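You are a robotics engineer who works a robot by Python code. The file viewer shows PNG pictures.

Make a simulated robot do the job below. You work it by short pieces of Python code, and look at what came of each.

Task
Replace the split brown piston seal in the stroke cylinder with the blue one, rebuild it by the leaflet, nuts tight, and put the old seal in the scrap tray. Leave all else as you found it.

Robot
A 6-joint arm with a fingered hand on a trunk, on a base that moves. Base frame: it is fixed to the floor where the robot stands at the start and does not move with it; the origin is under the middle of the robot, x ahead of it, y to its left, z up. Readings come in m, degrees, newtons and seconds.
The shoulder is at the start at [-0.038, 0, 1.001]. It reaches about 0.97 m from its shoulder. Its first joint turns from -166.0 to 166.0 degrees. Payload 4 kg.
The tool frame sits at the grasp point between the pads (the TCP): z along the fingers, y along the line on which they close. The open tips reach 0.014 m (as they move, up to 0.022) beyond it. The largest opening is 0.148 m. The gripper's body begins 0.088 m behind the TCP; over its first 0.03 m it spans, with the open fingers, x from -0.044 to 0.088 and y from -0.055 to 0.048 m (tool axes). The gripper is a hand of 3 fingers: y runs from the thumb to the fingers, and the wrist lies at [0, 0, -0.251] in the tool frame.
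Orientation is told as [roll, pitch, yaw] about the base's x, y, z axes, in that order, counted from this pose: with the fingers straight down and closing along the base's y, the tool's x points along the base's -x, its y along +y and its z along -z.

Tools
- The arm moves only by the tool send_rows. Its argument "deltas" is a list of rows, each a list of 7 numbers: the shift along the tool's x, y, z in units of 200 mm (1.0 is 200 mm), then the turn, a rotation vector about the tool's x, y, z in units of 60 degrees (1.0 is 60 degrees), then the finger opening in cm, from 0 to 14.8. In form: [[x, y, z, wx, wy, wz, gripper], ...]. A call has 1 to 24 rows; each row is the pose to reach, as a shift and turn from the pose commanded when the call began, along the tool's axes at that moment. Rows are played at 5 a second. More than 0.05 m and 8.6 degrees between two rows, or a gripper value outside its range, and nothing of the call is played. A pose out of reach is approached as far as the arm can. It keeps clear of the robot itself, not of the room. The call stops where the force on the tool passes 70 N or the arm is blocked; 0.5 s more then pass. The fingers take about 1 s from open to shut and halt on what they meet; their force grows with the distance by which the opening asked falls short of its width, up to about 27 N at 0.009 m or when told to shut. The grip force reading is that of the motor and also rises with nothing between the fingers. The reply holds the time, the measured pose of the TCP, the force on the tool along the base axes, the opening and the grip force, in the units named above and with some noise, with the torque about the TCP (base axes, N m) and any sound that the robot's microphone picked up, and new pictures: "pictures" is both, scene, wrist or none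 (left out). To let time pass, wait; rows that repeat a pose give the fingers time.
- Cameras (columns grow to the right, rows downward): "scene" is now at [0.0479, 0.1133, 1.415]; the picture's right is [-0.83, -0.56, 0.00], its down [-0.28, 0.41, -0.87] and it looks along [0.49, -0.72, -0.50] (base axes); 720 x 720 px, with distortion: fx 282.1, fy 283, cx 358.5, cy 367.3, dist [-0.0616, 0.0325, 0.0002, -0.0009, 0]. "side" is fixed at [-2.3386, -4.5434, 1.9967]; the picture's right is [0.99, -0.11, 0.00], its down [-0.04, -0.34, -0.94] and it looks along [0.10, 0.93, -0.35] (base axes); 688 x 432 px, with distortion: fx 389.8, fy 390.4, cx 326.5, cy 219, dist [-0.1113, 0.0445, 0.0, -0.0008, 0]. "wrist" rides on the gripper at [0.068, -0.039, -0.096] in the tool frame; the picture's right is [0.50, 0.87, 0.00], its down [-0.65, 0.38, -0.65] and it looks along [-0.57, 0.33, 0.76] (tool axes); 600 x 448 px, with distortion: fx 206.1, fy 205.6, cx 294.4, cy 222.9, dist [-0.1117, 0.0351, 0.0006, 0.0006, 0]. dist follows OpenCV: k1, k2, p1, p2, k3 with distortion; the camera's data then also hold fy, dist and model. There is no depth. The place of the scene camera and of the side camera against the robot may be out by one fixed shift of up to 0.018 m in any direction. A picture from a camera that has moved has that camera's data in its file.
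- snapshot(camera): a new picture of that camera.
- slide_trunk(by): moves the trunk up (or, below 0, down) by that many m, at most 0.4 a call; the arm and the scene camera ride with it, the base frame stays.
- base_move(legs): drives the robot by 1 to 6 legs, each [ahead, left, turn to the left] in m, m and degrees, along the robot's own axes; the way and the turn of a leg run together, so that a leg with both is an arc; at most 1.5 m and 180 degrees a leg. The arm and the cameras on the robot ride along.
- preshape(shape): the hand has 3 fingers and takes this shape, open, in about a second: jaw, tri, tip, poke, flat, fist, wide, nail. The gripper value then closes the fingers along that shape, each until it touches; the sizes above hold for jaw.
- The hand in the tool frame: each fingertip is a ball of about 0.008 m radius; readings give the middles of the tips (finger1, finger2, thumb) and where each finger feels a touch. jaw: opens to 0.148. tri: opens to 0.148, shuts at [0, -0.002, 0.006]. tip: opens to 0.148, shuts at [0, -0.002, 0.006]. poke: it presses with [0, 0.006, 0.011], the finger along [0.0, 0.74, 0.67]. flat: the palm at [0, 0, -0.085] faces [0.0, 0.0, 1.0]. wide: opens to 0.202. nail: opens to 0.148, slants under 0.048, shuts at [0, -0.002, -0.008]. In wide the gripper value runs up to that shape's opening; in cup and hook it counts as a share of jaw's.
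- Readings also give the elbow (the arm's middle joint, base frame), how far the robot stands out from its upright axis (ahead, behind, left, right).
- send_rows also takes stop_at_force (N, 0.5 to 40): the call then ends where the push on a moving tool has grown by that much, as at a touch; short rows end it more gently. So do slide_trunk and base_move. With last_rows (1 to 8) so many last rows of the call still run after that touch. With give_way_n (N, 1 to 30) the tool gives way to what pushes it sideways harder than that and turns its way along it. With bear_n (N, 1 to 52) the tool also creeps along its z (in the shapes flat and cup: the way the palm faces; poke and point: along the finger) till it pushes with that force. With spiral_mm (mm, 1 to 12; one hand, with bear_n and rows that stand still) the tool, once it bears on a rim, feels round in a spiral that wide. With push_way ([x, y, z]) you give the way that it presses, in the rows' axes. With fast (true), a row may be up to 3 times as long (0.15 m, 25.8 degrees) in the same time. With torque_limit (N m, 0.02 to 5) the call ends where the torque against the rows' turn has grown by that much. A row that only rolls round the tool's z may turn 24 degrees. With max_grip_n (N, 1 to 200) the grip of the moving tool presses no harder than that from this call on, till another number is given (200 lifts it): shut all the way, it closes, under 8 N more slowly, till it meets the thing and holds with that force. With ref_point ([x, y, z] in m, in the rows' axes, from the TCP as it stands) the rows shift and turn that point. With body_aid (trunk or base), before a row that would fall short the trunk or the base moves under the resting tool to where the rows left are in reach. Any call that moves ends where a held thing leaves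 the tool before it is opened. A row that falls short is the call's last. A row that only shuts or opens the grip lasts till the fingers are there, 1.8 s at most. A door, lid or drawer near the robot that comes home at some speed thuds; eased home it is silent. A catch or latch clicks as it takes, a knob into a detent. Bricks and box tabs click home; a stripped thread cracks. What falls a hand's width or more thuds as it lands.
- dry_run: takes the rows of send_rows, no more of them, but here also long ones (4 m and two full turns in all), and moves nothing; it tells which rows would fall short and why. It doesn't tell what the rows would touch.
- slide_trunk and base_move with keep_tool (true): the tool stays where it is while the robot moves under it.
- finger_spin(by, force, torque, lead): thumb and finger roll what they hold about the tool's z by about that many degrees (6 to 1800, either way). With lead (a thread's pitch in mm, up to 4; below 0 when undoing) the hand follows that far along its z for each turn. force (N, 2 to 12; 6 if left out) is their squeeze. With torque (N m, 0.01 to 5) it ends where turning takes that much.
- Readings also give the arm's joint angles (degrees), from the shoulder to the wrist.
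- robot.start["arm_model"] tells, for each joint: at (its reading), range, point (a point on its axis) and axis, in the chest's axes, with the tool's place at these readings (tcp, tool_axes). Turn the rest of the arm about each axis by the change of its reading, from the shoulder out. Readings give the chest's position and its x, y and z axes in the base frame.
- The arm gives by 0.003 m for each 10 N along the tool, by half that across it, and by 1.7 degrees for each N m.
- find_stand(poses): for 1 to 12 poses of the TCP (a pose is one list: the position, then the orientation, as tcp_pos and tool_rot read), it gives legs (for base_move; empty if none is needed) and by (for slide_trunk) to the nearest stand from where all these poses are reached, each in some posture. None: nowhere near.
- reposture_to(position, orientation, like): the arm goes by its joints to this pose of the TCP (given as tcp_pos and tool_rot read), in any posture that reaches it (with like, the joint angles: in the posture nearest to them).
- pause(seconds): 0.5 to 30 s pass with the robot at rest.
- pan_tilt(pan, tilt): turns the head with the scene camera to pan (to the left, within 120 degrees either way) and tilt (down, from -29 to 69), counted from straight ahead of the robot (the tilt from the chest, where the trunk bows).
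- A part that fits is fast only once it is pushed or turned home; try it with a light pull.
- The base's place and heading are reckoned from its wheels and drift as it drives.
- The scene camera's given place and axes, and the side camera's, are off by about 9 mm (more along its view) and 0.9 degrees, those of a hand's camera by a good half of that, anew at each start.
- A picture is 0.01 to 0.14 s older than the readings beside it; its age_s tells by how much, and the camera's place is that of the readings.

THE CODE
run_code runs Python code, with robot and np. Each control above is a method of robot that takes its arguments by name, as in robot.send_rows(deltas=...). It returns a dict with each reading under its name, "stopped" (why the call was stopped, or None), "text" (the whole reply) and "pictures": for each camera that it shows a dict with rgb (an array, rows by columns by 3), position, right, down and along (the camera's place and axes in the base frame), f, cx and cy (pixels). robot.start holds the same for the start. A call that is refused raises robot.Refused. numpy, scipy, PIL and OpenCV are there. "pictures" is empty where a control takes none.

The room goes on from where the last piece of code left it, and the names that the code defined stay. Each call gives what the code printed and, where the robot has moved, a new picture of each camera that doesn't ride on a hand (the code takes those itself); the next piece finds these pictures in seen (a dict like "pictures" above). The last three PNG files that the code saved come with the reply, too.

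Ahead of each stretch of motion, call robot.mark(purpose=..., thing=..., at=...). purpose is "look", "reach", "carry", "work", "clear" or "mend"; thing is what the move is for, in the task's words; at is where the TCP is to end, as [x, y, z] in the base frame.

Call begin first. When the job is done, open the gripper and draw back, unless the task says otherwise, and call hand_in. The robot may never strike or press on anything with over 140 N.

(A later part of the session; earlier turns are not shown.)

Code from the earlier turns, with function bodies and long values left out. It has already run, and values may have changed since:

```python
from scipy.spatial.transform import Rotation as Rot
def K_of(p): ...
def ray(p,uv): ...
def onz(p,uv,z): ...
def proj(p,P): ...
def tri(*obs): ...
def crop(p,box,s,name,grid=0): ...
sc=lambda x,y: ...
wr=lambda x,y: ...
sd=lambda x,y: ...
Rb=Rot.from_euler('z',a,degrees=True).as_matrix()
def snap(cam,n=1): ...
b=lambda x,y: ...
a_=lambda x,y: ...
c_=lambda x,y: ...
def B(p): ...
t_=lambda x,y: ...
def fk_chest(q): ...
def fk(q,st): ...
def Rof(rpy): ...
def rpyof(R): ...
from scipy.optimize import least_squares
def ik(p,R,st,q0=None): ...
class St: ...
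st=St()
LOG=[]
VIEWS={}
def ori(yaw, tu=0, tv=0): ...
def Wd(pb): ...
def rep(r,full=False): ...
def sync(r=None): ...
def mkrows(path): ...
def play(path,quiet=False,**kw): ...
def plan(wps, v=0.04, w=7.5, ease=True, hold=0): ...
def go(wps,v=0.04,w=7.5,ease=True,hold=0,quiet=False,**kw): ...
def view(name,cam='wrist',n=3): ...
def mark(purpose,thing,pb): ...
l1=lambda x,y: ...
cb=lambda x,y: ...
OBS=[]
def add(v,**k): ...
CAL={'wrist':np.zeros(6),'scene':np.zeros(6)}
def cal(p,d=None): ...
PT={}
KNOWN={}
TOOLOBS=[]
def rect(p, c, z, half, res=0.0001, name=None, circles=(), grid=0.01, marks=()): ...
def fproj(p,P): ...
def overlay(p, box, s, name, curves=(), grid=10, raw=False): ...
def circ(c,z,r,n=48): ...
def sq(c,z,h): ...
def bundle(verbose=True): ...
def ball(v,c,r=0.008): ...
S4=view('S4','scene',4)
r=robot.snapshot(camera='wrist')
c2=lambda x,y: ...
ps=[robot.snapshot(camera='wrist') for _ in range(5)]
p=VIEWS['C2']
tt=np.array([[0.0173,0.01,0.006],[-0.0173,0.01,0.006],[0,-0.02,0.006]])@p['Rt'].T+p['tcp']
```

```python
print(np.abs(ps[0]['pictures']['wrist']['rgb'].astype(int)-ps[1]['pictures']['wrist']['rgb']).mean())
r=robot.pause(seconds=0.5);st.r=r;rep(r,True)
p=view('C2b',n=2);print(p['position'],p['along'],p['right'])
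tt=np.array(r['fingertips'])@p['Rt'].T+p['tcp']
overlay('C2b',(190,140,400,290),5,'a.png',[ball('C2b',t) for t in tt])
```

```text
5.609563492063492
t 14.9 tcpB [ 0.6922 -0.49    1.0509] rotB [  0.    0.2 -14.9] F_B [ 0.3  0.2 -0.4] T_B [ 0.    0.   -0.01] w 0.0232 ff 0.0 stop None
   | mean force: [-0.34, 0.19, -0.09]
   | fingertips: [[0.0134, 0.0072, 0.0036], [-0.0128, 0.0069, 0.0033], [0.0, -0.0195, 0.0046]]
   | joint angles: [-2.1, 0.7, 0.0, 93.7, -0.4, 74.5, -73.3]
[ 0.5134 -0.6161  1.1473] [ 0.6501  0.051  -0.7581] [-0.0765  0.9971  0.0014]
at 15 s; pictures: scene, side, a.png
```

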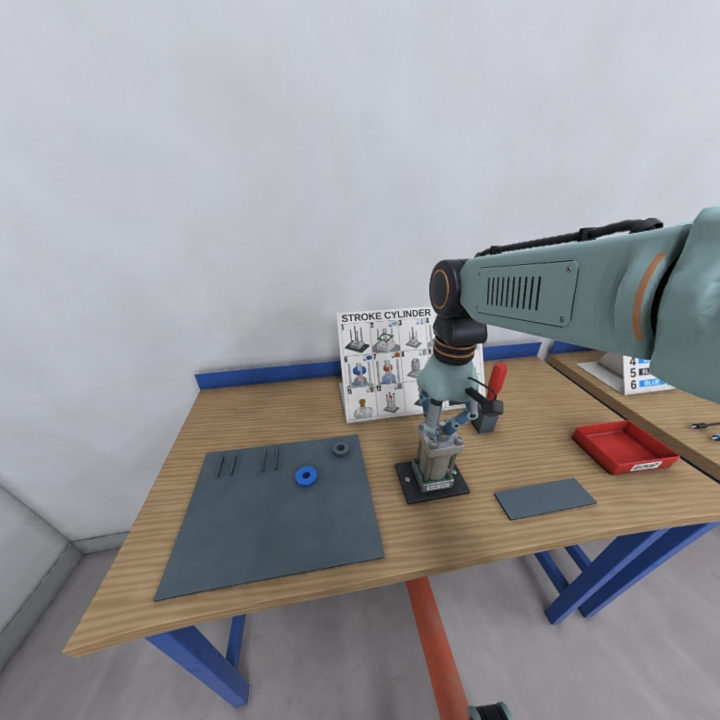

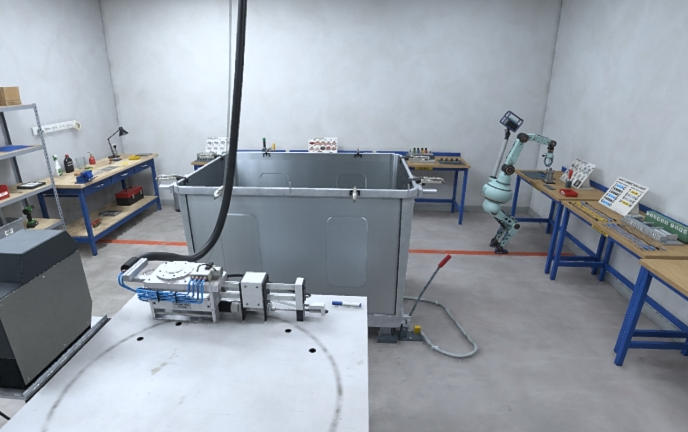

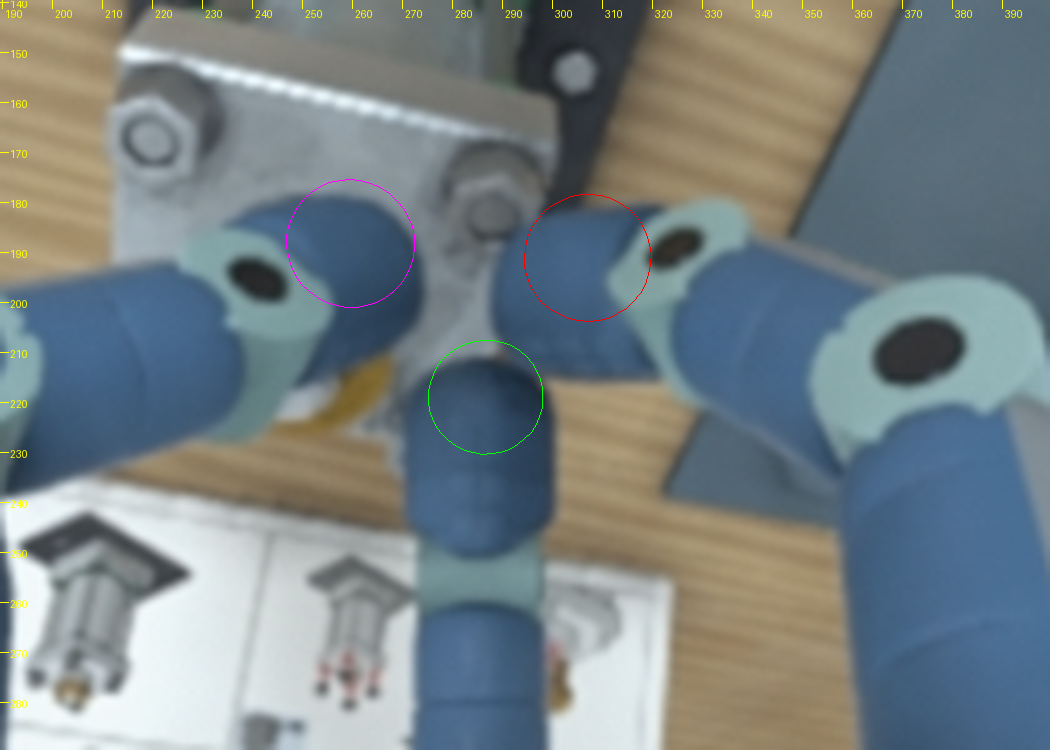

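```python
from scipy.sparse import lil_matrix
VD={}
def cal(p,d=None,dv=None):
    nm=p if isinstance(p,str) else None
    if nm: p=VIEWS[nm]
    d=CAL[p['cam']] if d is None else d
    d=d+(VD.get(nm,np.zeros(6)) if dv is None else dv)
    A=np.array([p['right'],p['down'],p['along']]).T
    U,_,Vt=np.linalg.svd(A);A=U@Vt
    q=dict(p);q['position']=p['position']+A@d[:3];A2=A@Rot.from_rotvec(d[3:]).as_matrix()
    q['right'],q['down'],q['along']=A2.T;return q
LEVEL=[['m2BL','m2BR','m2FL','m2FR','matBL','matBR','matFR'],['nFL','nFR','nBL','nBR'],['plFL','plFR','plBR'],['boltL','boltR'],['leafBL','leafBR']]
def bundle(verbose=True,sv=(0.0005,0.001)):
    names=sorted({n for _,n,_ in OBS if sum(1 for o in OBS if o[1]==n)>1 or n in KNOWN})
    obs=[o for o in OBS if o[1] in names]
    X0=[PT[n] if n in PT else (Wd(KNOWN[n][0]) if n in KNOWN else tri(*[(cal(v),uv) for v,m,uv in obs if m==n])[0]) for n in names]
    vs=sorted({o[0] for o in obs});nv=len(vs);k0=12+6*nv
    idx={v:([names.index(o[1]) for o in obs if o[0]==v],np.array([o[2] for o in obs if o[0]==v])) for v in vs}
    def f(x):
        d={'wrist':x[:6],'scene':x[6:12]};X=x[k0:].reshape(-1,3);res=[];dv=x[12:k0].reshape(-1,6)
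        for j,v in enumerate(vs):
            q=cal(v,d[VIEWS[v]['cam']],dv[j]);res.append((fproj(q,X[idx[v][0]])-idx[v][1]).ravel()/0.4)
        for v,t,uv,sg in TOOLOBS:
            p=VIEWS[v];res.append((fproj(cal(v,d[p['cam']],np.zeros(6)),p['tcp']+p['Rt']@np.array(t))[0]-uv)/sg)
        res+= [x[:3]/.004,x[3:6]/.007,x[6:9]/.012,x[9:12]/.012,dv[:,:3].ravel()/sv[0],dv[:,3:].ravel()/sv[1]]
        for g in LEVEL:
            zz=X[[names.index(n) for n in g if n in names],2];res.append((zz-zz.mean())/0.0005)
        for n,(pb,sg) in KNOWN.items():
            if n in names: res.append((Rb.T@X[names.index(n)]-pb)/np.array(sg))
        return np.concatenate(res)
    s=least_squares(f,np.r_[CAL['wrist'],CAL['scene'],np.ravel([VD.get(v,np.zeros(6)) for v in vs]),np.ravel(X0)],loss='soft_l1',f_scale=1.5,x_scale=0.001,max_nfev=60)
    CAL['wrist'],CAL['scene']=s.x[:6],s.x[6:12]
    for j,v in enumerate(vs): VD[v]=s.x[12+6*j:18+6*j]
    cov=np.sqrt(np.diag(np.linalg.inv(s.jac.T@s.jac)))
    for n,X in zip(names,s.x[k0:].reshape(-1,3)): PT[n]=X
    print('cost',s.cost);print('wrist',CAL['wrist'][:3]*1000,np.degrees(CAL['wrist'][3:]),'sd',cov[:3]*1000);print('scene',CAL['scene'][:3]*1000,np.degrees(CAL['scene'][3:]),'sd',cov[6:9]*1000)
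    for v,t,uv,sg in TOOLOBS: p=VIEWS[v];print(' tool',v,(fproj(cal(v),p['tcp']+p['Rt']@np.array(t))[0]-uv).round(1))
    if verbose:
        print({v:(VD[v][:3]*1000).round(1).tolist() for v in vs})
        for i,n in enumerate(names):
            if verbose is True or n in verbose: print(n,B(PT[n]),(cov[k0+3*i:k0+3+3*i]*1000).round(1),[(v,(proj(cal(v),PT[n])-uv).round(1).tolist()) for v,m,uv in obs if m==n])
TOOLOBS[:]=[('C2b',[-0.0128,0.0069,0.0033],(285.3,225),2.0),('C2b',[0.0134,0.0072,0.0036],(303,196),2.0),('C2b',[0,-0.0195,0.0046],(259,193.5),2.0)]
bundle(['nFL','nFR','nBL','nBR','rod','matBR','m2BL','plFR'])
```

```text
cost 39.599824787594315
wrist [ 5.4933  4.1745 -8.252 ] [0.1719 0.5335 0.2899] sd [0.909  0.8241 2.0664]
scene [-18.959    5.0685 -16.352 ] [-0.6811 -0.6513 -0.1877] sd [2.3158 2.7088 2.8152]
 tool C2b [ 0.1 -1.2]
 tool C2b [2.7 0.3]
 tool C2b [-0.8 -0. ]
{'C1': [-0.5, -0.0, 0.7], 'C2': [0.6, 0.3, -0.4], 'L1': [0.0, -0.2, -0.2], 'S1': [-0.0, 0.0, -0.0], 'W1': [-0.2, 0.1, 0.0]}
m2BL [ 0.6568 -0.6336  0.869 ] [1.5 1.2 2. ] [('S1', [-0.5, -0.3]), ('W1', [-0.6, 0.1]), ('C1', [0.7, -0.2]), ('C2', [-0.6, -0.2])]
matBR [ 0.876  -0.3754  0.8691] [2.1 1.4 2.1] [('S1', [-0.0, 0.2]), ('L1', [0.0, -0.1]), ('C1', [0.2, 0.5]), ('C2', [-0.2, -0.3])]
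nBL [ 0.744  -0.4876  1.0159] [1.6 1.1 2. ] [('S1', [-0.0, -0.2]), ('C1', [-0.0, -0.1])]
nBR [ 0.7443 -0.5402  1.0159] [1.5 1.  2. ] [('S1', [-0.0, -0.1]), ('C1', [-0.0, -0.0])]
nFL [ 0.6917 -0.4878  1.016 ] [1.5 1.1 2. ] [('S1', [-0.3, 0.2]), ('C1', [-0.4, -0.2]), ('C2', [0.2, 0.3])]
nFR [ 0.6916 -0.5402  1.0159] [1.5 1.  2. ] [('S1', [-0.1, -0.2]), ('C1', [-0.2, -0.0]), ('C2', [0.2, 0.0])]
plFR [ 0.6677 -0.5845  0.8711] [1.6 1.1 2.1] [('S1', [0.3, 0.3]), ('W1', [0.3, -0.0]), ('C1', [-0.1, -0.1]), ('C2', [-0.0, 0.7])]
rod [ 0.7186 -0.5138  1.0329] [1.5 1.  2. ] [('S1', [-0.1, -0.2]), ('C1', [0.1, 0.0]), ('C2', [-0.1, -0.2])]
at 15 s; pictures: none, as the robot has not moved
```

```python
def tipsB(r=None):
    r=r or st.r; return (np.array(r['fingertips'])@Rof(r['tool_rot']).T+np.array(r['tcp_pos']))@Rb
def circ3(T):
    A=2*(T[1:,:2]-T[0,:2]);bb=(T[1:,:2]**2).sum(1)-(T[0,:2]**2).sum();c=np.linalg.solve(A,bb);return c,float(np.linalg.norm(T[0,:2]-c))
def tp(r=None):
    r=r or st.r;T=tipsB(r);c,rr=circ3(T);ct,_=circ3(np.array(r['fingertips']));print('   tips z',T[:,2].round(4),'centre B',c.round(4),'centre tool',ct.round(4),'r',round(rr,4))
go([([0.6923,-0.4858,1.036],None,3.2)],v=0.008,quiet=True)
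r=go([([0.6923,-0.4858,1.012],None,3.2)],v=0.003,ease=False,stop_at_force=2.5,quiet=True);rep(r,True);tp()
p=view('C3',n=3);crop(p,(200,120,400,290),5.5,'a.png',10)
S5=view('S5','scene',3);crop(S5,(385,390,485,480),9,'b.png',10)
```

```text
t 18.4 tcpB [ 0.6932 -0.4844  1.017 ] rotB [  0.    0.1 -15. ] F_B [0.5 0.6 0.5] T_B [ 0.01 -0.02 -0.01] w 0.0321 ff 0.0 stop stopped in row 9: the force on the tool changed by as much as was asked; the commanded pose now lies on the row's line, as far along as the tool got
   | fingertips: [[0.0212, 0.0117, 0.0054], [-0.0212, 0.0116, 0.006], [0.0006, -0.0249, 0.0059]]
   | joint angles: [-2.8, 1.9, 0.0, 98.1, -0.6, 69.0, -72.5]
   | joints allow a turn about the tool's z of: [240.0, -100.0]
   | stopped in row 9: the force on the tool changed by as much as was asked; the commanded pose now lies on the row's line, as far along as the tool got
   tips z [1.0116 1.011  1.0111] centre B [ 0.693  -0.4848] centre tool [ 0.     -0.0005] r 0.0244
at 20 s; pictures: scene, side, a.png, b.png
```

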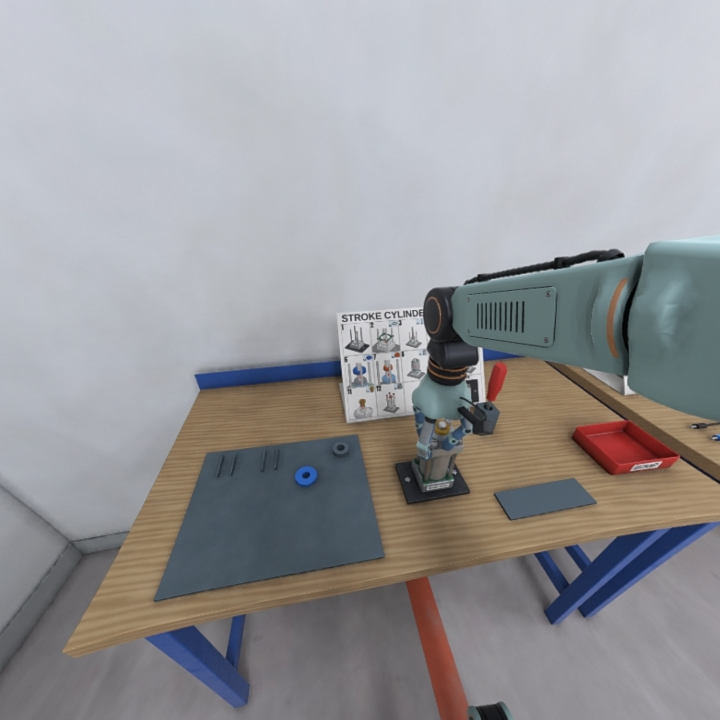

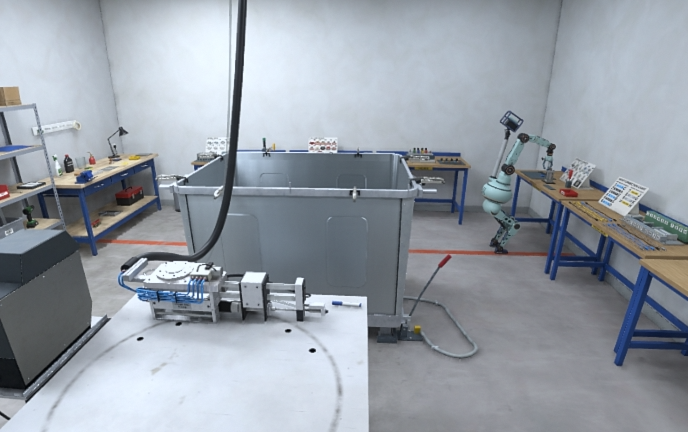

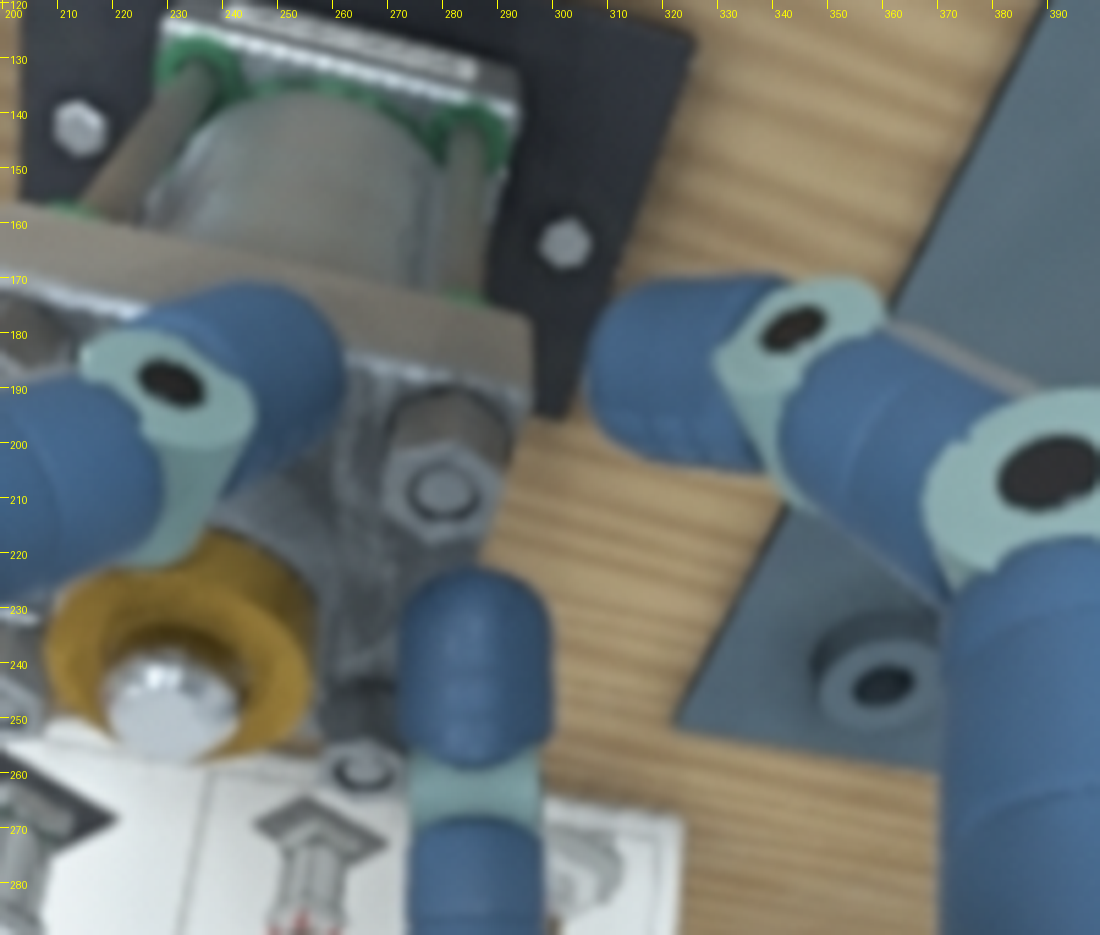

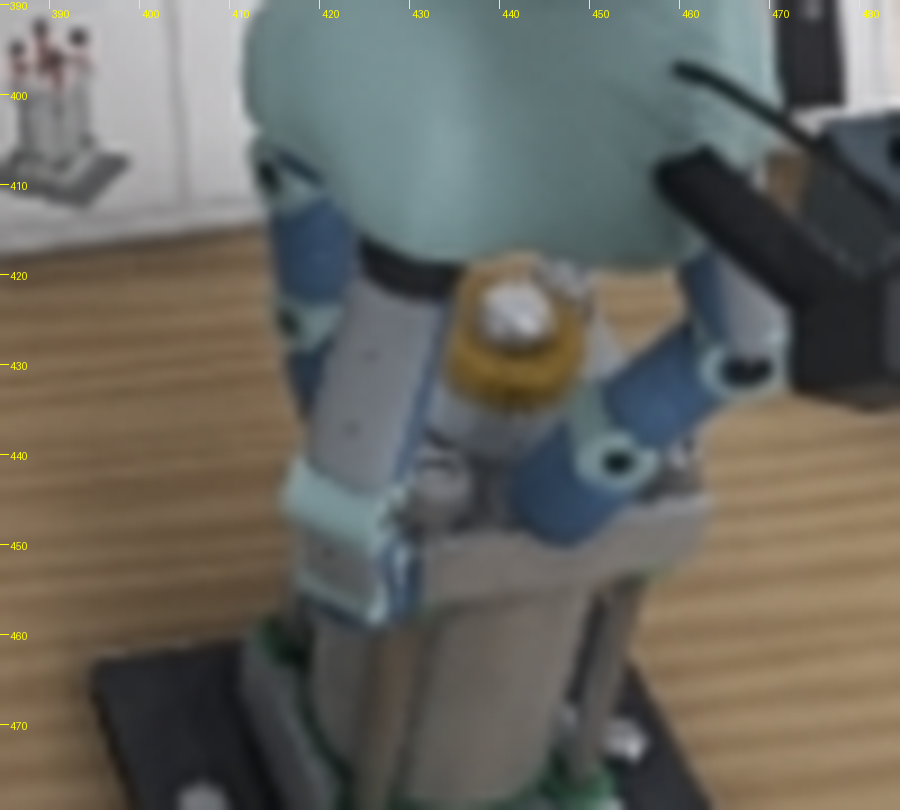

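```python
c3=lambda x,y:(200+x/5.5-.5,120+y/5.5-.5)
add('C3',nFL=c3(442,492),boltR=c3(80,128),boltL=c3(566,243),plFL=c3(697,40),matBR=c3(673,723),ring=c3(883,686),nBL=c3(364,768))
bundle(['nFL','nFR','nBL','nBR','rod','matBR','m2BL','plFR'])
n=B(PT['nFL'])
go([([n[0],n[1],1.0185],None,2.6)],quiet=True)
r=go([([n[0],n[1],1.0185],None,0)],hold=1,max_grip_n=5,quiet=True);rep(r,True);tp()
p=view('C4',n=3);crop(p,(200,120,400,290),5.5,'a.png',10)
```

```text
cost 44.172788055423446
wrist [ 5.5269  4.184  -8.3833] [0.1386 0.4982 0.2578] sd [0.9003 0.8185 2.0516]
scene [-18.2456   5.2172 -15.7525] [-0.6663 -0.6623 -0.1958] sd [2.2295 2.5559 2.6165]
 tool C2b [ 0.2 -1.3]
 tool C2b [2.8 0.2]
 tool C2b [-0.7 -0.2]
{'C1': [-0.9, -0.1, 1.0], 'C2': [0.3, 0.3, -0.2], 'C3': [0.5, 0.3, -0.2], 'L1': [0.0, -0.3, -0.3], 'S1': [-0.0, 0.0, -0.0], 'W1': [-0.2, 0.1, 0.0]}
m2BL [ 0.657  -0.6341  0.8691] [1.5 1.1 2. ] [('S1', [-0.5, -0.3]), ('W1', [-0.6, 0.1]), ('C1', [0.7, -0.2]), ('C2', [-0.6, -0.2])]
matBR [ 0.8759 -0.3757  0.8691] [2.  1.3 2.1] [('S1', [-0.1, 0.3]), ('L1', [0.1, -0.1]), ('C1', [0.3, 0.4]), ('C2', [-0.1, -0.4]), ('C3', [-0.5, 0.3])]
nBL [ 0.7439 -0.4884  1.0159] [1.6 1.  2. ] [('S1', [0.1, -0.2]), ('C1', [-0.3, -0.2]), ('C3', [0.3, 0.2])]
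nBR [ 0.7443 -0.5406  1.0161] [1.5 1.  2. ] [('S1', [-0.0, -0.1]), ('C1', [-0.0, -0.0])]
nFL [ 0.6918 -0.4884  1.0163] [1.5 1.  1.9] [('S1', [-0.3, 0.1]), ('C1', [-0.5, -0.1]), ('C2', [-0.0, 0.4]), ('C3', [0.3, -0.1])]
nFR [ 0.6917 -0.5406  1.016 ] [1.4 0.9 2. ] [('S1', [-0.2, -0.2]), ('C1', [-0.2, -0.1]), ('C2', [0.2, 0.0])]
plFR [ 0.6679 -0.585   0.8713] [1.5 1.  2.2] [('S1', [0.3, 0.3]), ('W1', [0.3, -0.0]), ('C1', [-0.1, -0.2]), ('C2', [0.0, 0.7])]
rod [ 0.7187 -0.5142  1.0331] [1.5 0.9 2. ] [('S1', [-0.1, -0.2]), ('C1', [0.2, 0.0]), ('C2', [-0.2, -0.2])]
t 26.2 tcpB [ 0.6898 -0.4898  1.0192] rotB [  0.    0.1 -15. ] F_B [-2.3 -0.2  0.6] T_B [ 0.01  0.   -0.01] w 0.0104 ff 4.5 stop None
   | mean force: [-1.17, 0.11, 0.12]
   | fingertips: [[0.0089, 0.0053, 0.0055], [-0.0158, 0.0083, 0.0045], [0.0002, -0.0113, 0.0058]]
   | touch: [[0.0023, 0.0036, 0.0057], [-0.0103, 0.0036, 0.0056], [-0.0025, -0.0053, 0.0061]]
   | joint angles: [-2.3, 1.5, 0.0, 98.3, -0.5, 69.2, -73.1]
   | joints allow a turn about the tool's z of: [240.0, -100.0]
   tips z [1.0137 1.0147 1.0134] centre B [ 0.6942 -0.4894] centre tool [-0.0041  0.0015] r 0.0135
at 26 s; pictures: scene, side, a.png
```

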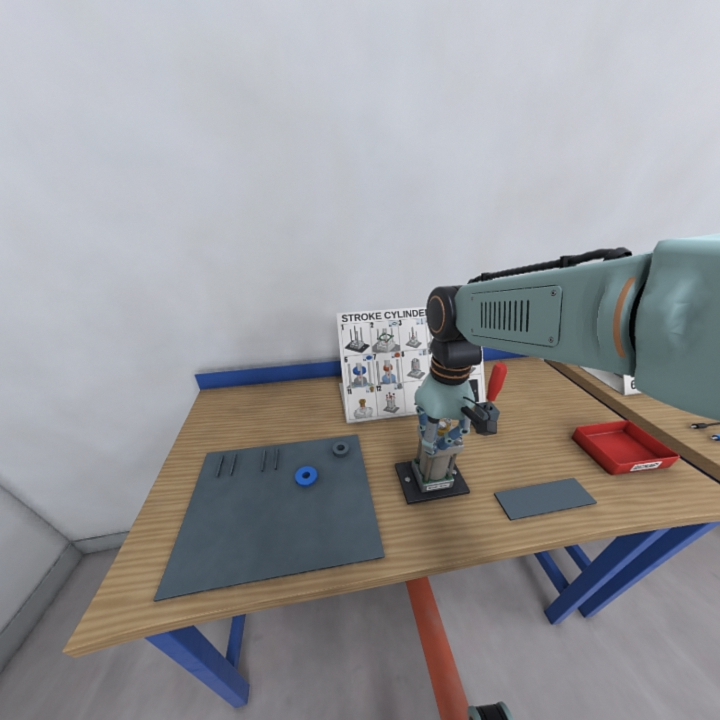

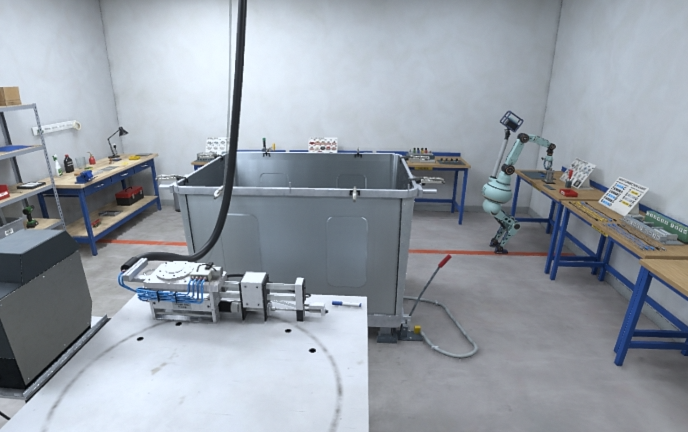

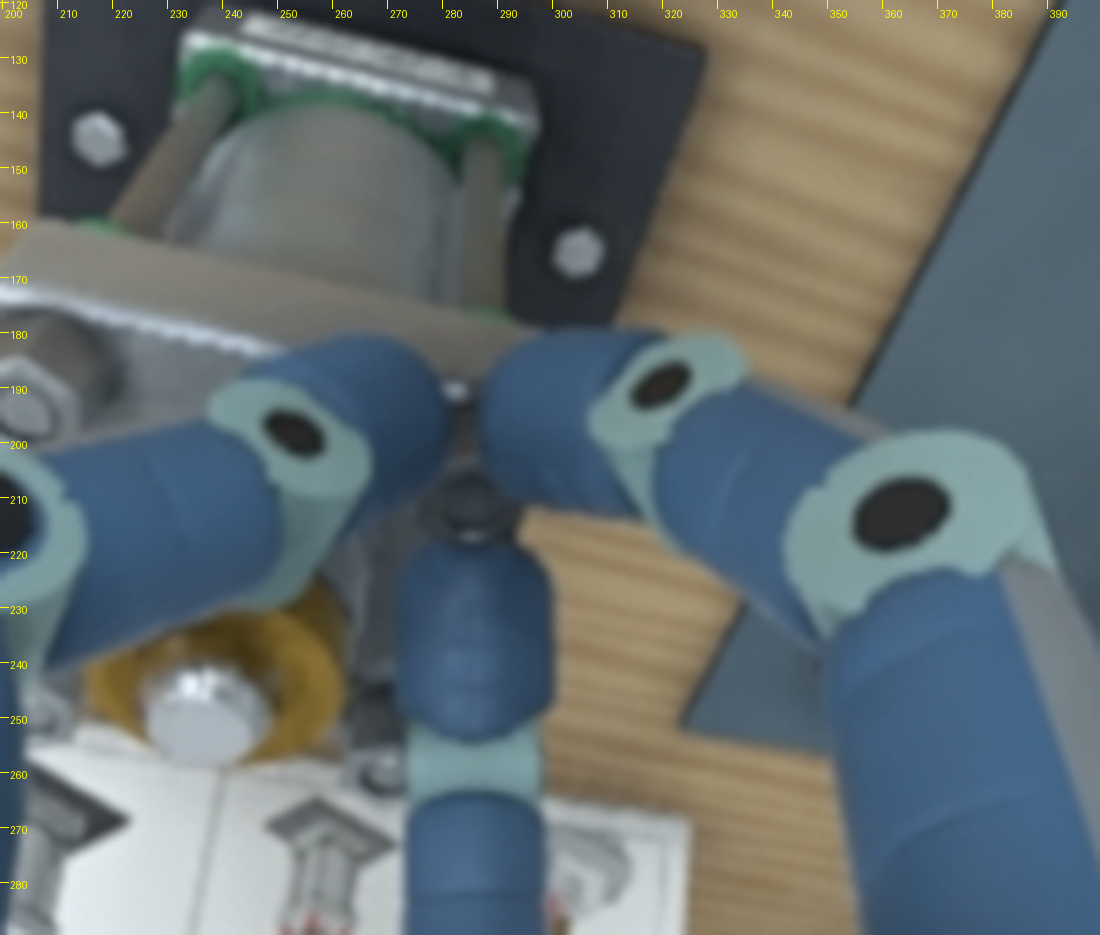

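```python
def nearest_on(path0,path,pm):
    pts=[path0]+[(p,R) for p,R,g in path];best=None
    for (p0,Ra),(p1,Rc) in zip(pts[:-1],pts[1:]):
        d=p1-p0;L=d@d;t=0 if L<1e-12 else np.clip((pm-p0)@d/L,0,1);q=p0+t*d;e=np.linalg.norm(q-pm)
        if best is None or e<best[0]-1e-9: best=(e,q,Ra@Rot.from_rotvec(t*Rot.from_matrix(Ra.T@Rc).as_rotvec()).as_matrix())
    return best[1],best[2]
def play(path,quiet=False,**kw):
    for i in range(0,len(path),24):
        ch=path[i:i+24];p0=(st.p.copy(),st.R.copy())
        r=robot.send_rows(deltas=mkrows(ch),**kw); st.r=r; LOG.append({k:v for k,v in r.items() if k!='pictures'})
        st.g=ch[-1][2]
        if r['stopped']:
            if "row's line" in r['stopped'] and np.linalg.norm(ch[-1][0]-p0[0])>1e-3 and 'torque_limit' not in kw: st.p,st.R=nearest_on(p0,ch,np.array(r['tcp_pos']))
            else: sync(r)
            break
        elif 'give_way_n' in kw or 'spiral_mm' in kw: sync(r)
        elif 'bear_n' in kw:
            st.p,st.R=ch[-1][0].copy(),ch[-1][1].copy();z=st.R[:,2]
            st.p=st.p+z*((np.array(r['tcp_pos'])-st.p)@z)-z*(np.array(r['wrist_force'])@z)*0.0003
        else: st.p,st.R=ch[-1][0].copy(),ch[-1][1].copy()
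    if not quiet: rep(r)
    return r
def touchB(r=None):
    r=r or st.r
    return [None if t is None or len(t)==0 else B(np.array(r['tcp_pos'])+Rof(r['tool_rot'])@np.array(t)) for t in r.get('touch',[])]
# the true commanded pose after the earlier force stop lay on the row's line
st.p=st.p+Wd([-0.0009,-0.0014,0]); st.R=ori(-15)
NUT={'FL':np.array([0.6941,-0.4895])}
mark('work','front left nut',[*NUT['FL'],1.0185])
r=go([([*NUT['FL'],1.0185],None,0)],hold=2,max_grip_n=200,quiet=True);rep(r,True);tp()
for y in(-9,-3):
    r=go([([*NUT['FL'],1.0185],ori(y),0)],hold=1,quiet=True);rep(r,True);tp();print(r['wrist_torque'])
p=view('C5',n=3);crop(p,(200,120,400,290),5.5,'a.png',10)
```

```text
t 27.1 tcpB [ 0.6899 -0.489   1.0181] rotB [ -0.1   0.4 -15. ] F_B [-9.  -1.   0.2] T_B [-0.02  0.05 -0.05] w 0.01 ff 27.0 stop None
   | mean force: [-8.6, 0.26, 0.11]
   | fingertips: [[0.0076, 0.0031, 0.005], [-0.0118, 0.0082, 0.0035], [0.0003, -0.0094, 0.0043]]
   | touch: [[0.0039, 0.002, 0.005], [-0.0084, 0.0054, 0.0042], [-0.0008, -0.0052, 0.0052]]
   | joint angles: [-2.3, 1.8, 0.0, 98.0, -0.5, 69.3, -73.0]
   | joints allow a turn about the tool's z of: [240.0, -100.0]
   tips z [1.0131 1.0145 1.0138] centre B [ 0.6933 -0.4888] centre tool [-0.0033  0.0011] r 0.0111
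t 27.7 tcpB [ 0.69   -0.4891  1.0183] rotB [-0.2  0.  -9.3] F_B [-9.2 -2.6 -0.1] T_B [ 0.01  0.02 -0.04] w 0.01 ff 27.6 stop None
   | fingertips: [[0.0074, 0.0031, 0.0048], [-0.0136, 0.0069, 0.0034], [0.0003, -0.0094, 0.0043]]
   | touch: [[0.0033, 0.0024, 0.0048], [-0.0084, 0.0036, 0.0043], [-0.0008, -0.0053, 0.0052]]
   | joint angles: [-2.4, 1.6, 0.0, 98.2, -0.7, 68.9, -78.5]
   | joints allow a turn about the tool's z of: [250.0, -90.0]
   tips z [1.0135 1.0149 1.014 ] centre B [ 0.694  -0.4886] centre tool [-0.0038  0.0012] r 0.0114
[0.01, 0.02, -0.04]
t 28.2 tcpB [ 0.6905 -0.4893  1.0186] rotB [-0.2  0.3 -2.9] F_B [-8.3 -1.4 -1.5] T_B [-0.03  0.05 -0.01] w 0.01 ff 27.0 stop None
   | fingertips: [[0.0074, 0.0031, 0.0048], [-0.0125, 0.0066, 0.0028], [0.0003, -0.0094, 0.0043]]
   | touch: [[0.0039, 0.0022, 0.0046], [-0.0092, 0.0037, 0.0056], [0.0, -0.0054, 0.0054]]
   | joint angles: [-2.4, 1.8, 0.0, 97.9, -0.7, 69.3, -84.9]
   | joints allow a turn about the tool's z of: [250.0, -80.0]
   tips z [1.0138 1.0157 1.0143] centre B [ 0.6937 -0.4886] centre tool [-0.0032  0.0009] r 0.0109
[-0.02, 0.05, -0.01]
at 28 s; pictures: scene, side, a.png
```

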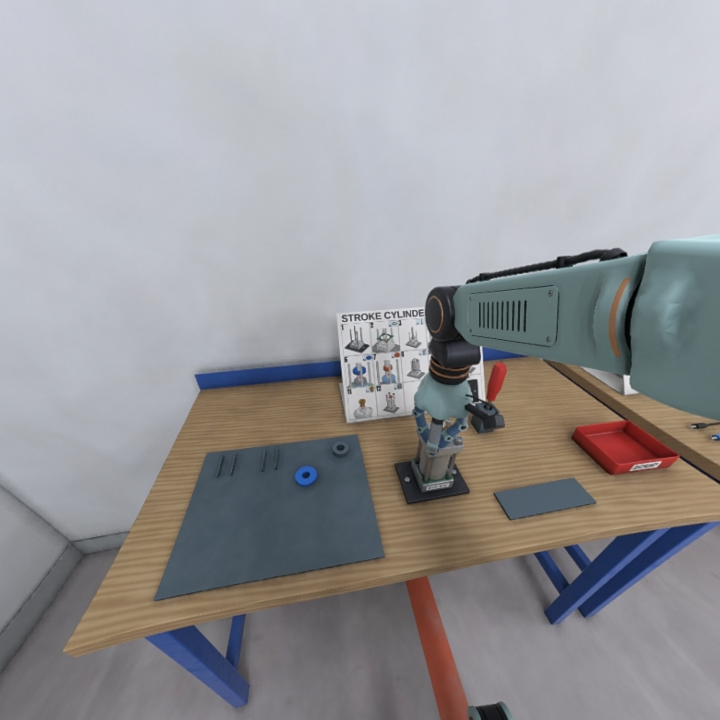

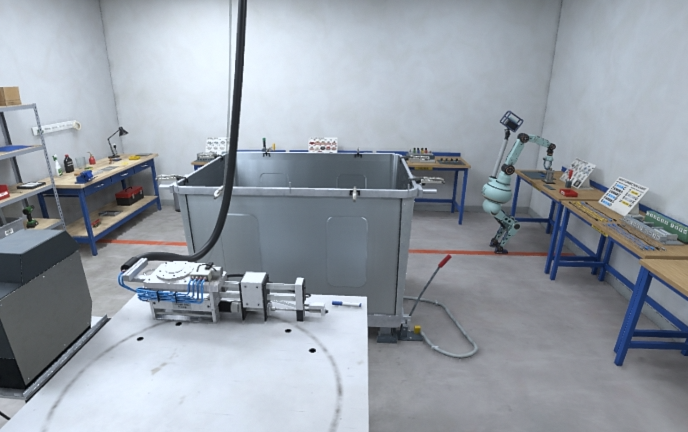

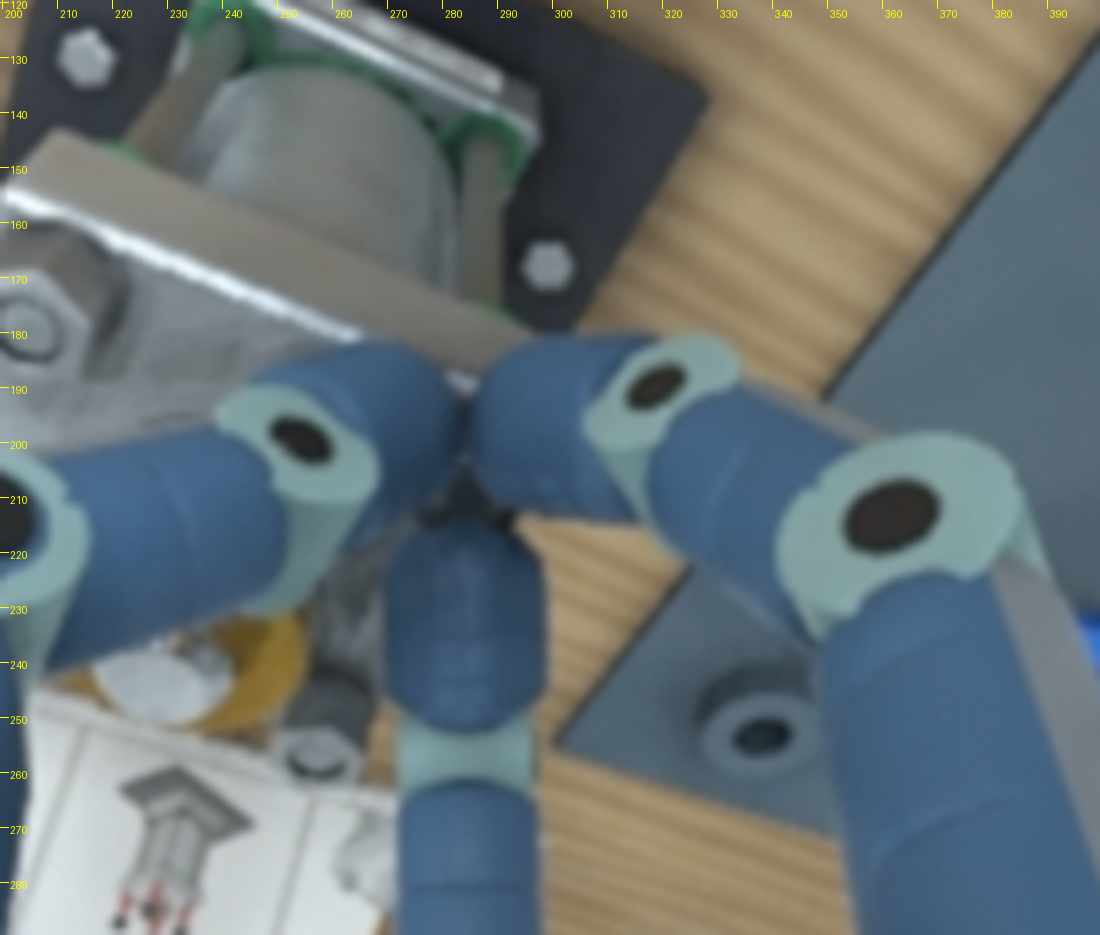

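```python
NUT['FL']=np.array([0.6939,-0.4890])
r=go([([*NUT['FL'],1.0185],ori(-15),2.2)],hold=2,quiet=True);rep(r,True);tp()
r=robot.finger_spin(by=-90,force=6,lead=-1.25);st.r=r;rep(r,True);tp()
p=view('C6',n=3);crop(p,(200,120,400,290),5.5,'a.png',10)
```

```text
t 30.3 tcpB [ 0.6951 -0.4879  1.0182] rotB [  0.1   0.1 -15. ] F_B [-0.7  1.  -0.4] T_B [-0.04 -0.04 -0.01] w 0.0183 ff 0.0 stop None
   | mean force: [-0.81, -0.1, 0.12]
   | fingertips: [[0.0127, 0.0064, 0.0059], [-0.0134, 0.0073, 0.0039], [0.0003, -0.0151, 0.0059]]
   | joint angles: [-2.3, 1.9, 0.0, 97.6, -0.4, 69.3, -73.0]
   | joints allow a turn about the tool's z of: [240.0, -100.0]
   tips z [1.0123 1.0143 1.0123] centre B [ 0.6956 -0.4883] centre tool [-0.0006 -0.0003] r 0.0149
t 47.1 tcpB [ 0.681  -0.5005  1.0241] rotB [-1.3  1.3 50.5] F_B [-0.3 -0.1  0.1] T_B [0.01 0.02 0.01] w 0.0 ff 5.9 stop the grip shut on nothing
   | mean force: [-0.08, 0.01, 0.24]
   | fingertips: [[0.0072, 0.0038, 0.0062], [-0.0064, 0.0052, 0.0072], [-0.0004, -0.006, 0.0059]]
   | joint angles: [-1.9, -0.5, 0.0, 99.8, -2.4, 69.2, -138.3]
   | fingers rolled: -40.0
   | strokes: 1
   | stopped: the grip shut on nothing
   tips z [1.018  1.0166 1.0183] centre B [ 0.6798 -0.4999] centre tool [0.0001 0.0015] r 0.0075
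at 47 s; pictures: scene, side, a.png
```

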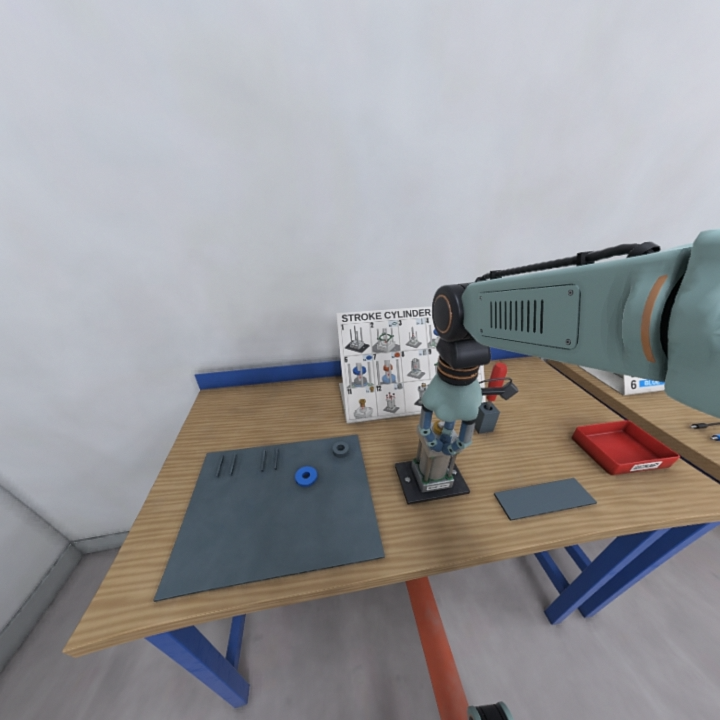

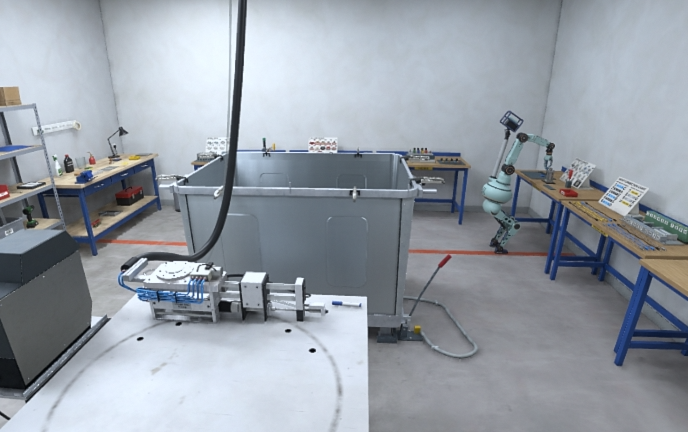

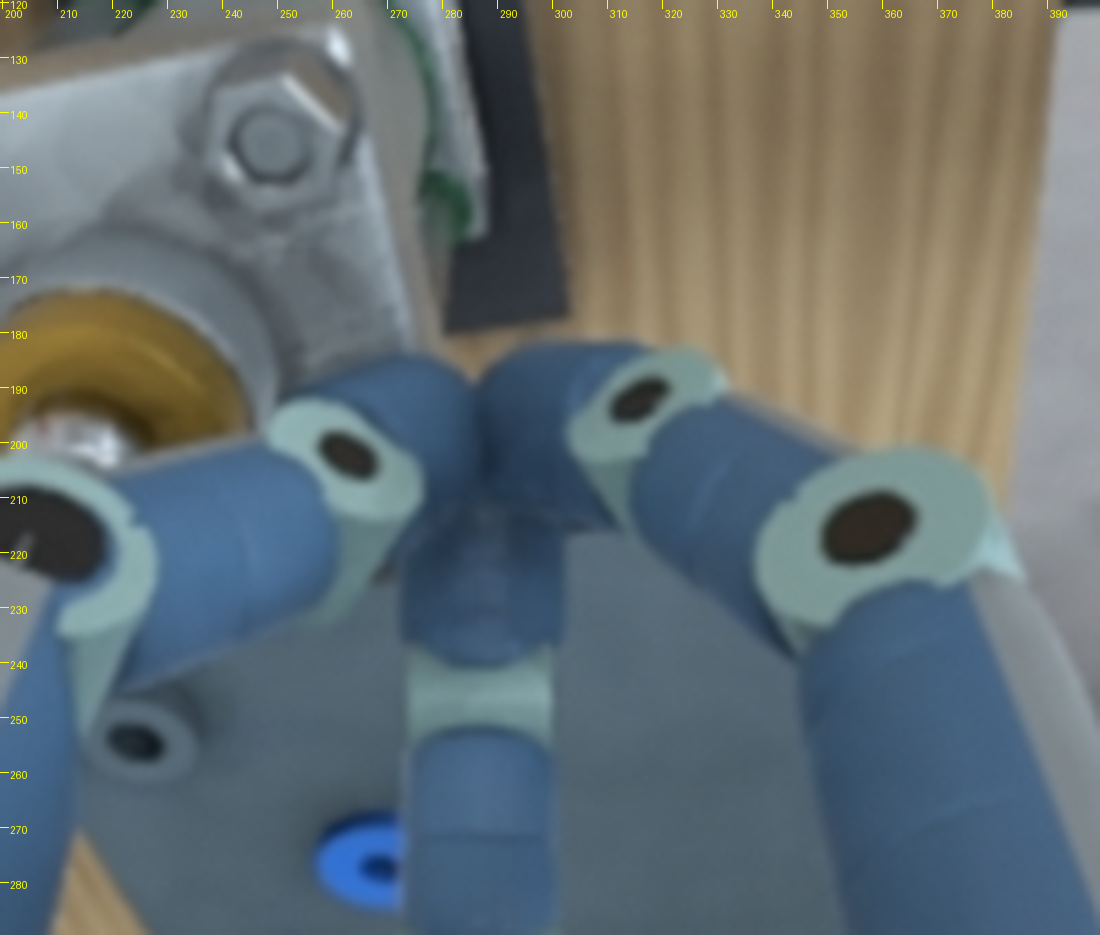

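```python
sync()
add('S1',hTop=b(808,78),hBot=b(742,312),hole=b(722,367))
add('L1',hole=l1(919,858),hBot=l1(937,840))
add('C2',hole=wr(223,430),hBot=wr(196,458))
add('C1',hole=wr(331,402))
for n in('hole','hBot'): X,e=tri(*[(cal(v),uv) for v,m,uv in OBS if m==n]);print(n,B(X),e)
for z in(1.06,1.07,1.08): print(z,B(onz(cal('S1'),b(808,78),z)),B(onz(cal('S1'),b(808,70),z)))
mark('mend','front left nut',[0.75,-0.53,1.09])
go([([0.683,-0.501,1.055],ori(45),1.0),([0.75,-0.53,1.085],ori(-25),6.5)],v=0.03,w=15)
p=view('C7',n=4);crop(p,(0,0,600,448),2,'a.png',50);rect('C7',[0.719,-0.5145],1.016,0.045,0.00009,'b.png')
```

```text
hole [ 0.8451 -0.7138  0.9375] [0.0004, 0.0002, 0.0005, 0.0004]
hBot [ 0.8386 -0.7084  0.971 ] [0.0016, 0.0008, 0.0019]
1.06 [ 0.8502 -0.7163  1.06  ] [ 0.8548 -0.7193  1.06  ]
1.07 [ 0.8363 -0.7043  1.07  ] [ 0.8408 -0.7072  1.07  ]
1.08 [ 0.8224 -0.6923  1.08  ] [ 0.8268 -0.6952  1.08  ]
Traceback (most recent call last):
  File "code24", line 10, in <module>
    go([([0.683,-0.501,1.055],ori(45),1.0),([0.75,-0.53,1.085],ori(-25),6.5)],v=0.03,w=15)
    ~~^^^^^^^^^^^^^^^^^^^^^^^^^^^^^^^^^^^^^^^^^^^^^^^^^^^^^^^^^^^^^^^^^^^^^^^^^^^^^^^^^^^^
  File "code9", line 54, in go
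    def go(wps,v=0.04,w=7.5,ease=True,hold=0,quiet=False,**kw): return play(plan(wps,v,w,ease,hold),quiet=quiet,**kw)
                                                                       ~~~~^^^^^^^^^^^^^^^^^^^^^^^^^^^^^^^^^^^^^^^^^^
  File "code22", line 11, in play
    r=robot.send_rows(deltas=mkrows(ch),**kw); st.r=r; LOG.append({k:v for k,v in r.items() if k!='pictures'})
Refused: row 2 steps farther than a row can; nothing moved
at 47 s; pictures: scene, side
```

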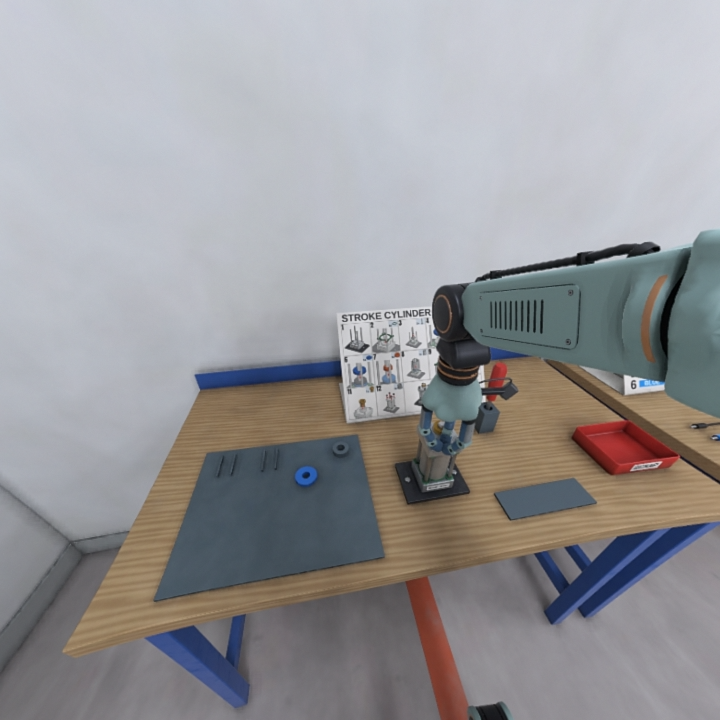

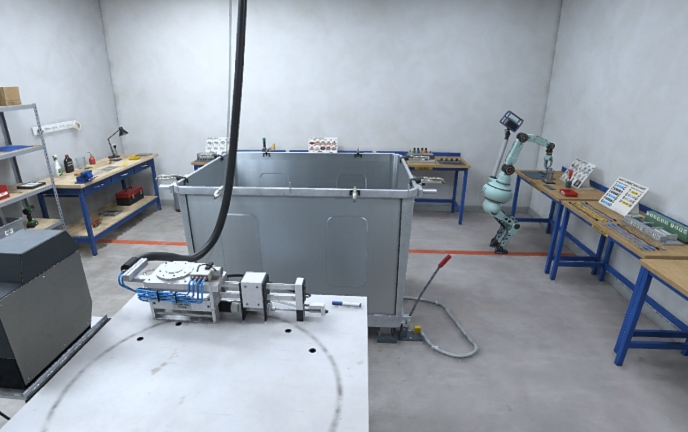

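```python
go([([0.683,-0.501,1.055],ori(45),1.0),([0.75,-0.53,1.085],ori(-25),6.5)],v=0.03,w=8)
p=view('C7',n=4);crop(p,(0,0,600,448),2,'a.png',50);_=rect('C7',[0.719,-0.5145],1.016,0.045,0.00009,'b.png')
```

```text
t 49.8 tcpB [ 0.7504 -0.5307  1.0861] rotB [ -0.2   0.2 -25.3] F_B [-0.1 -0.   0.2] T_B [ 0.01 -0.03  0.01] w 0.0659 ff 0.1 stop None
   | joints allow a turn about the tool's z of: [240.0, -100.0]
at 50 s; pictures: scene, side, a.png, b.png
```

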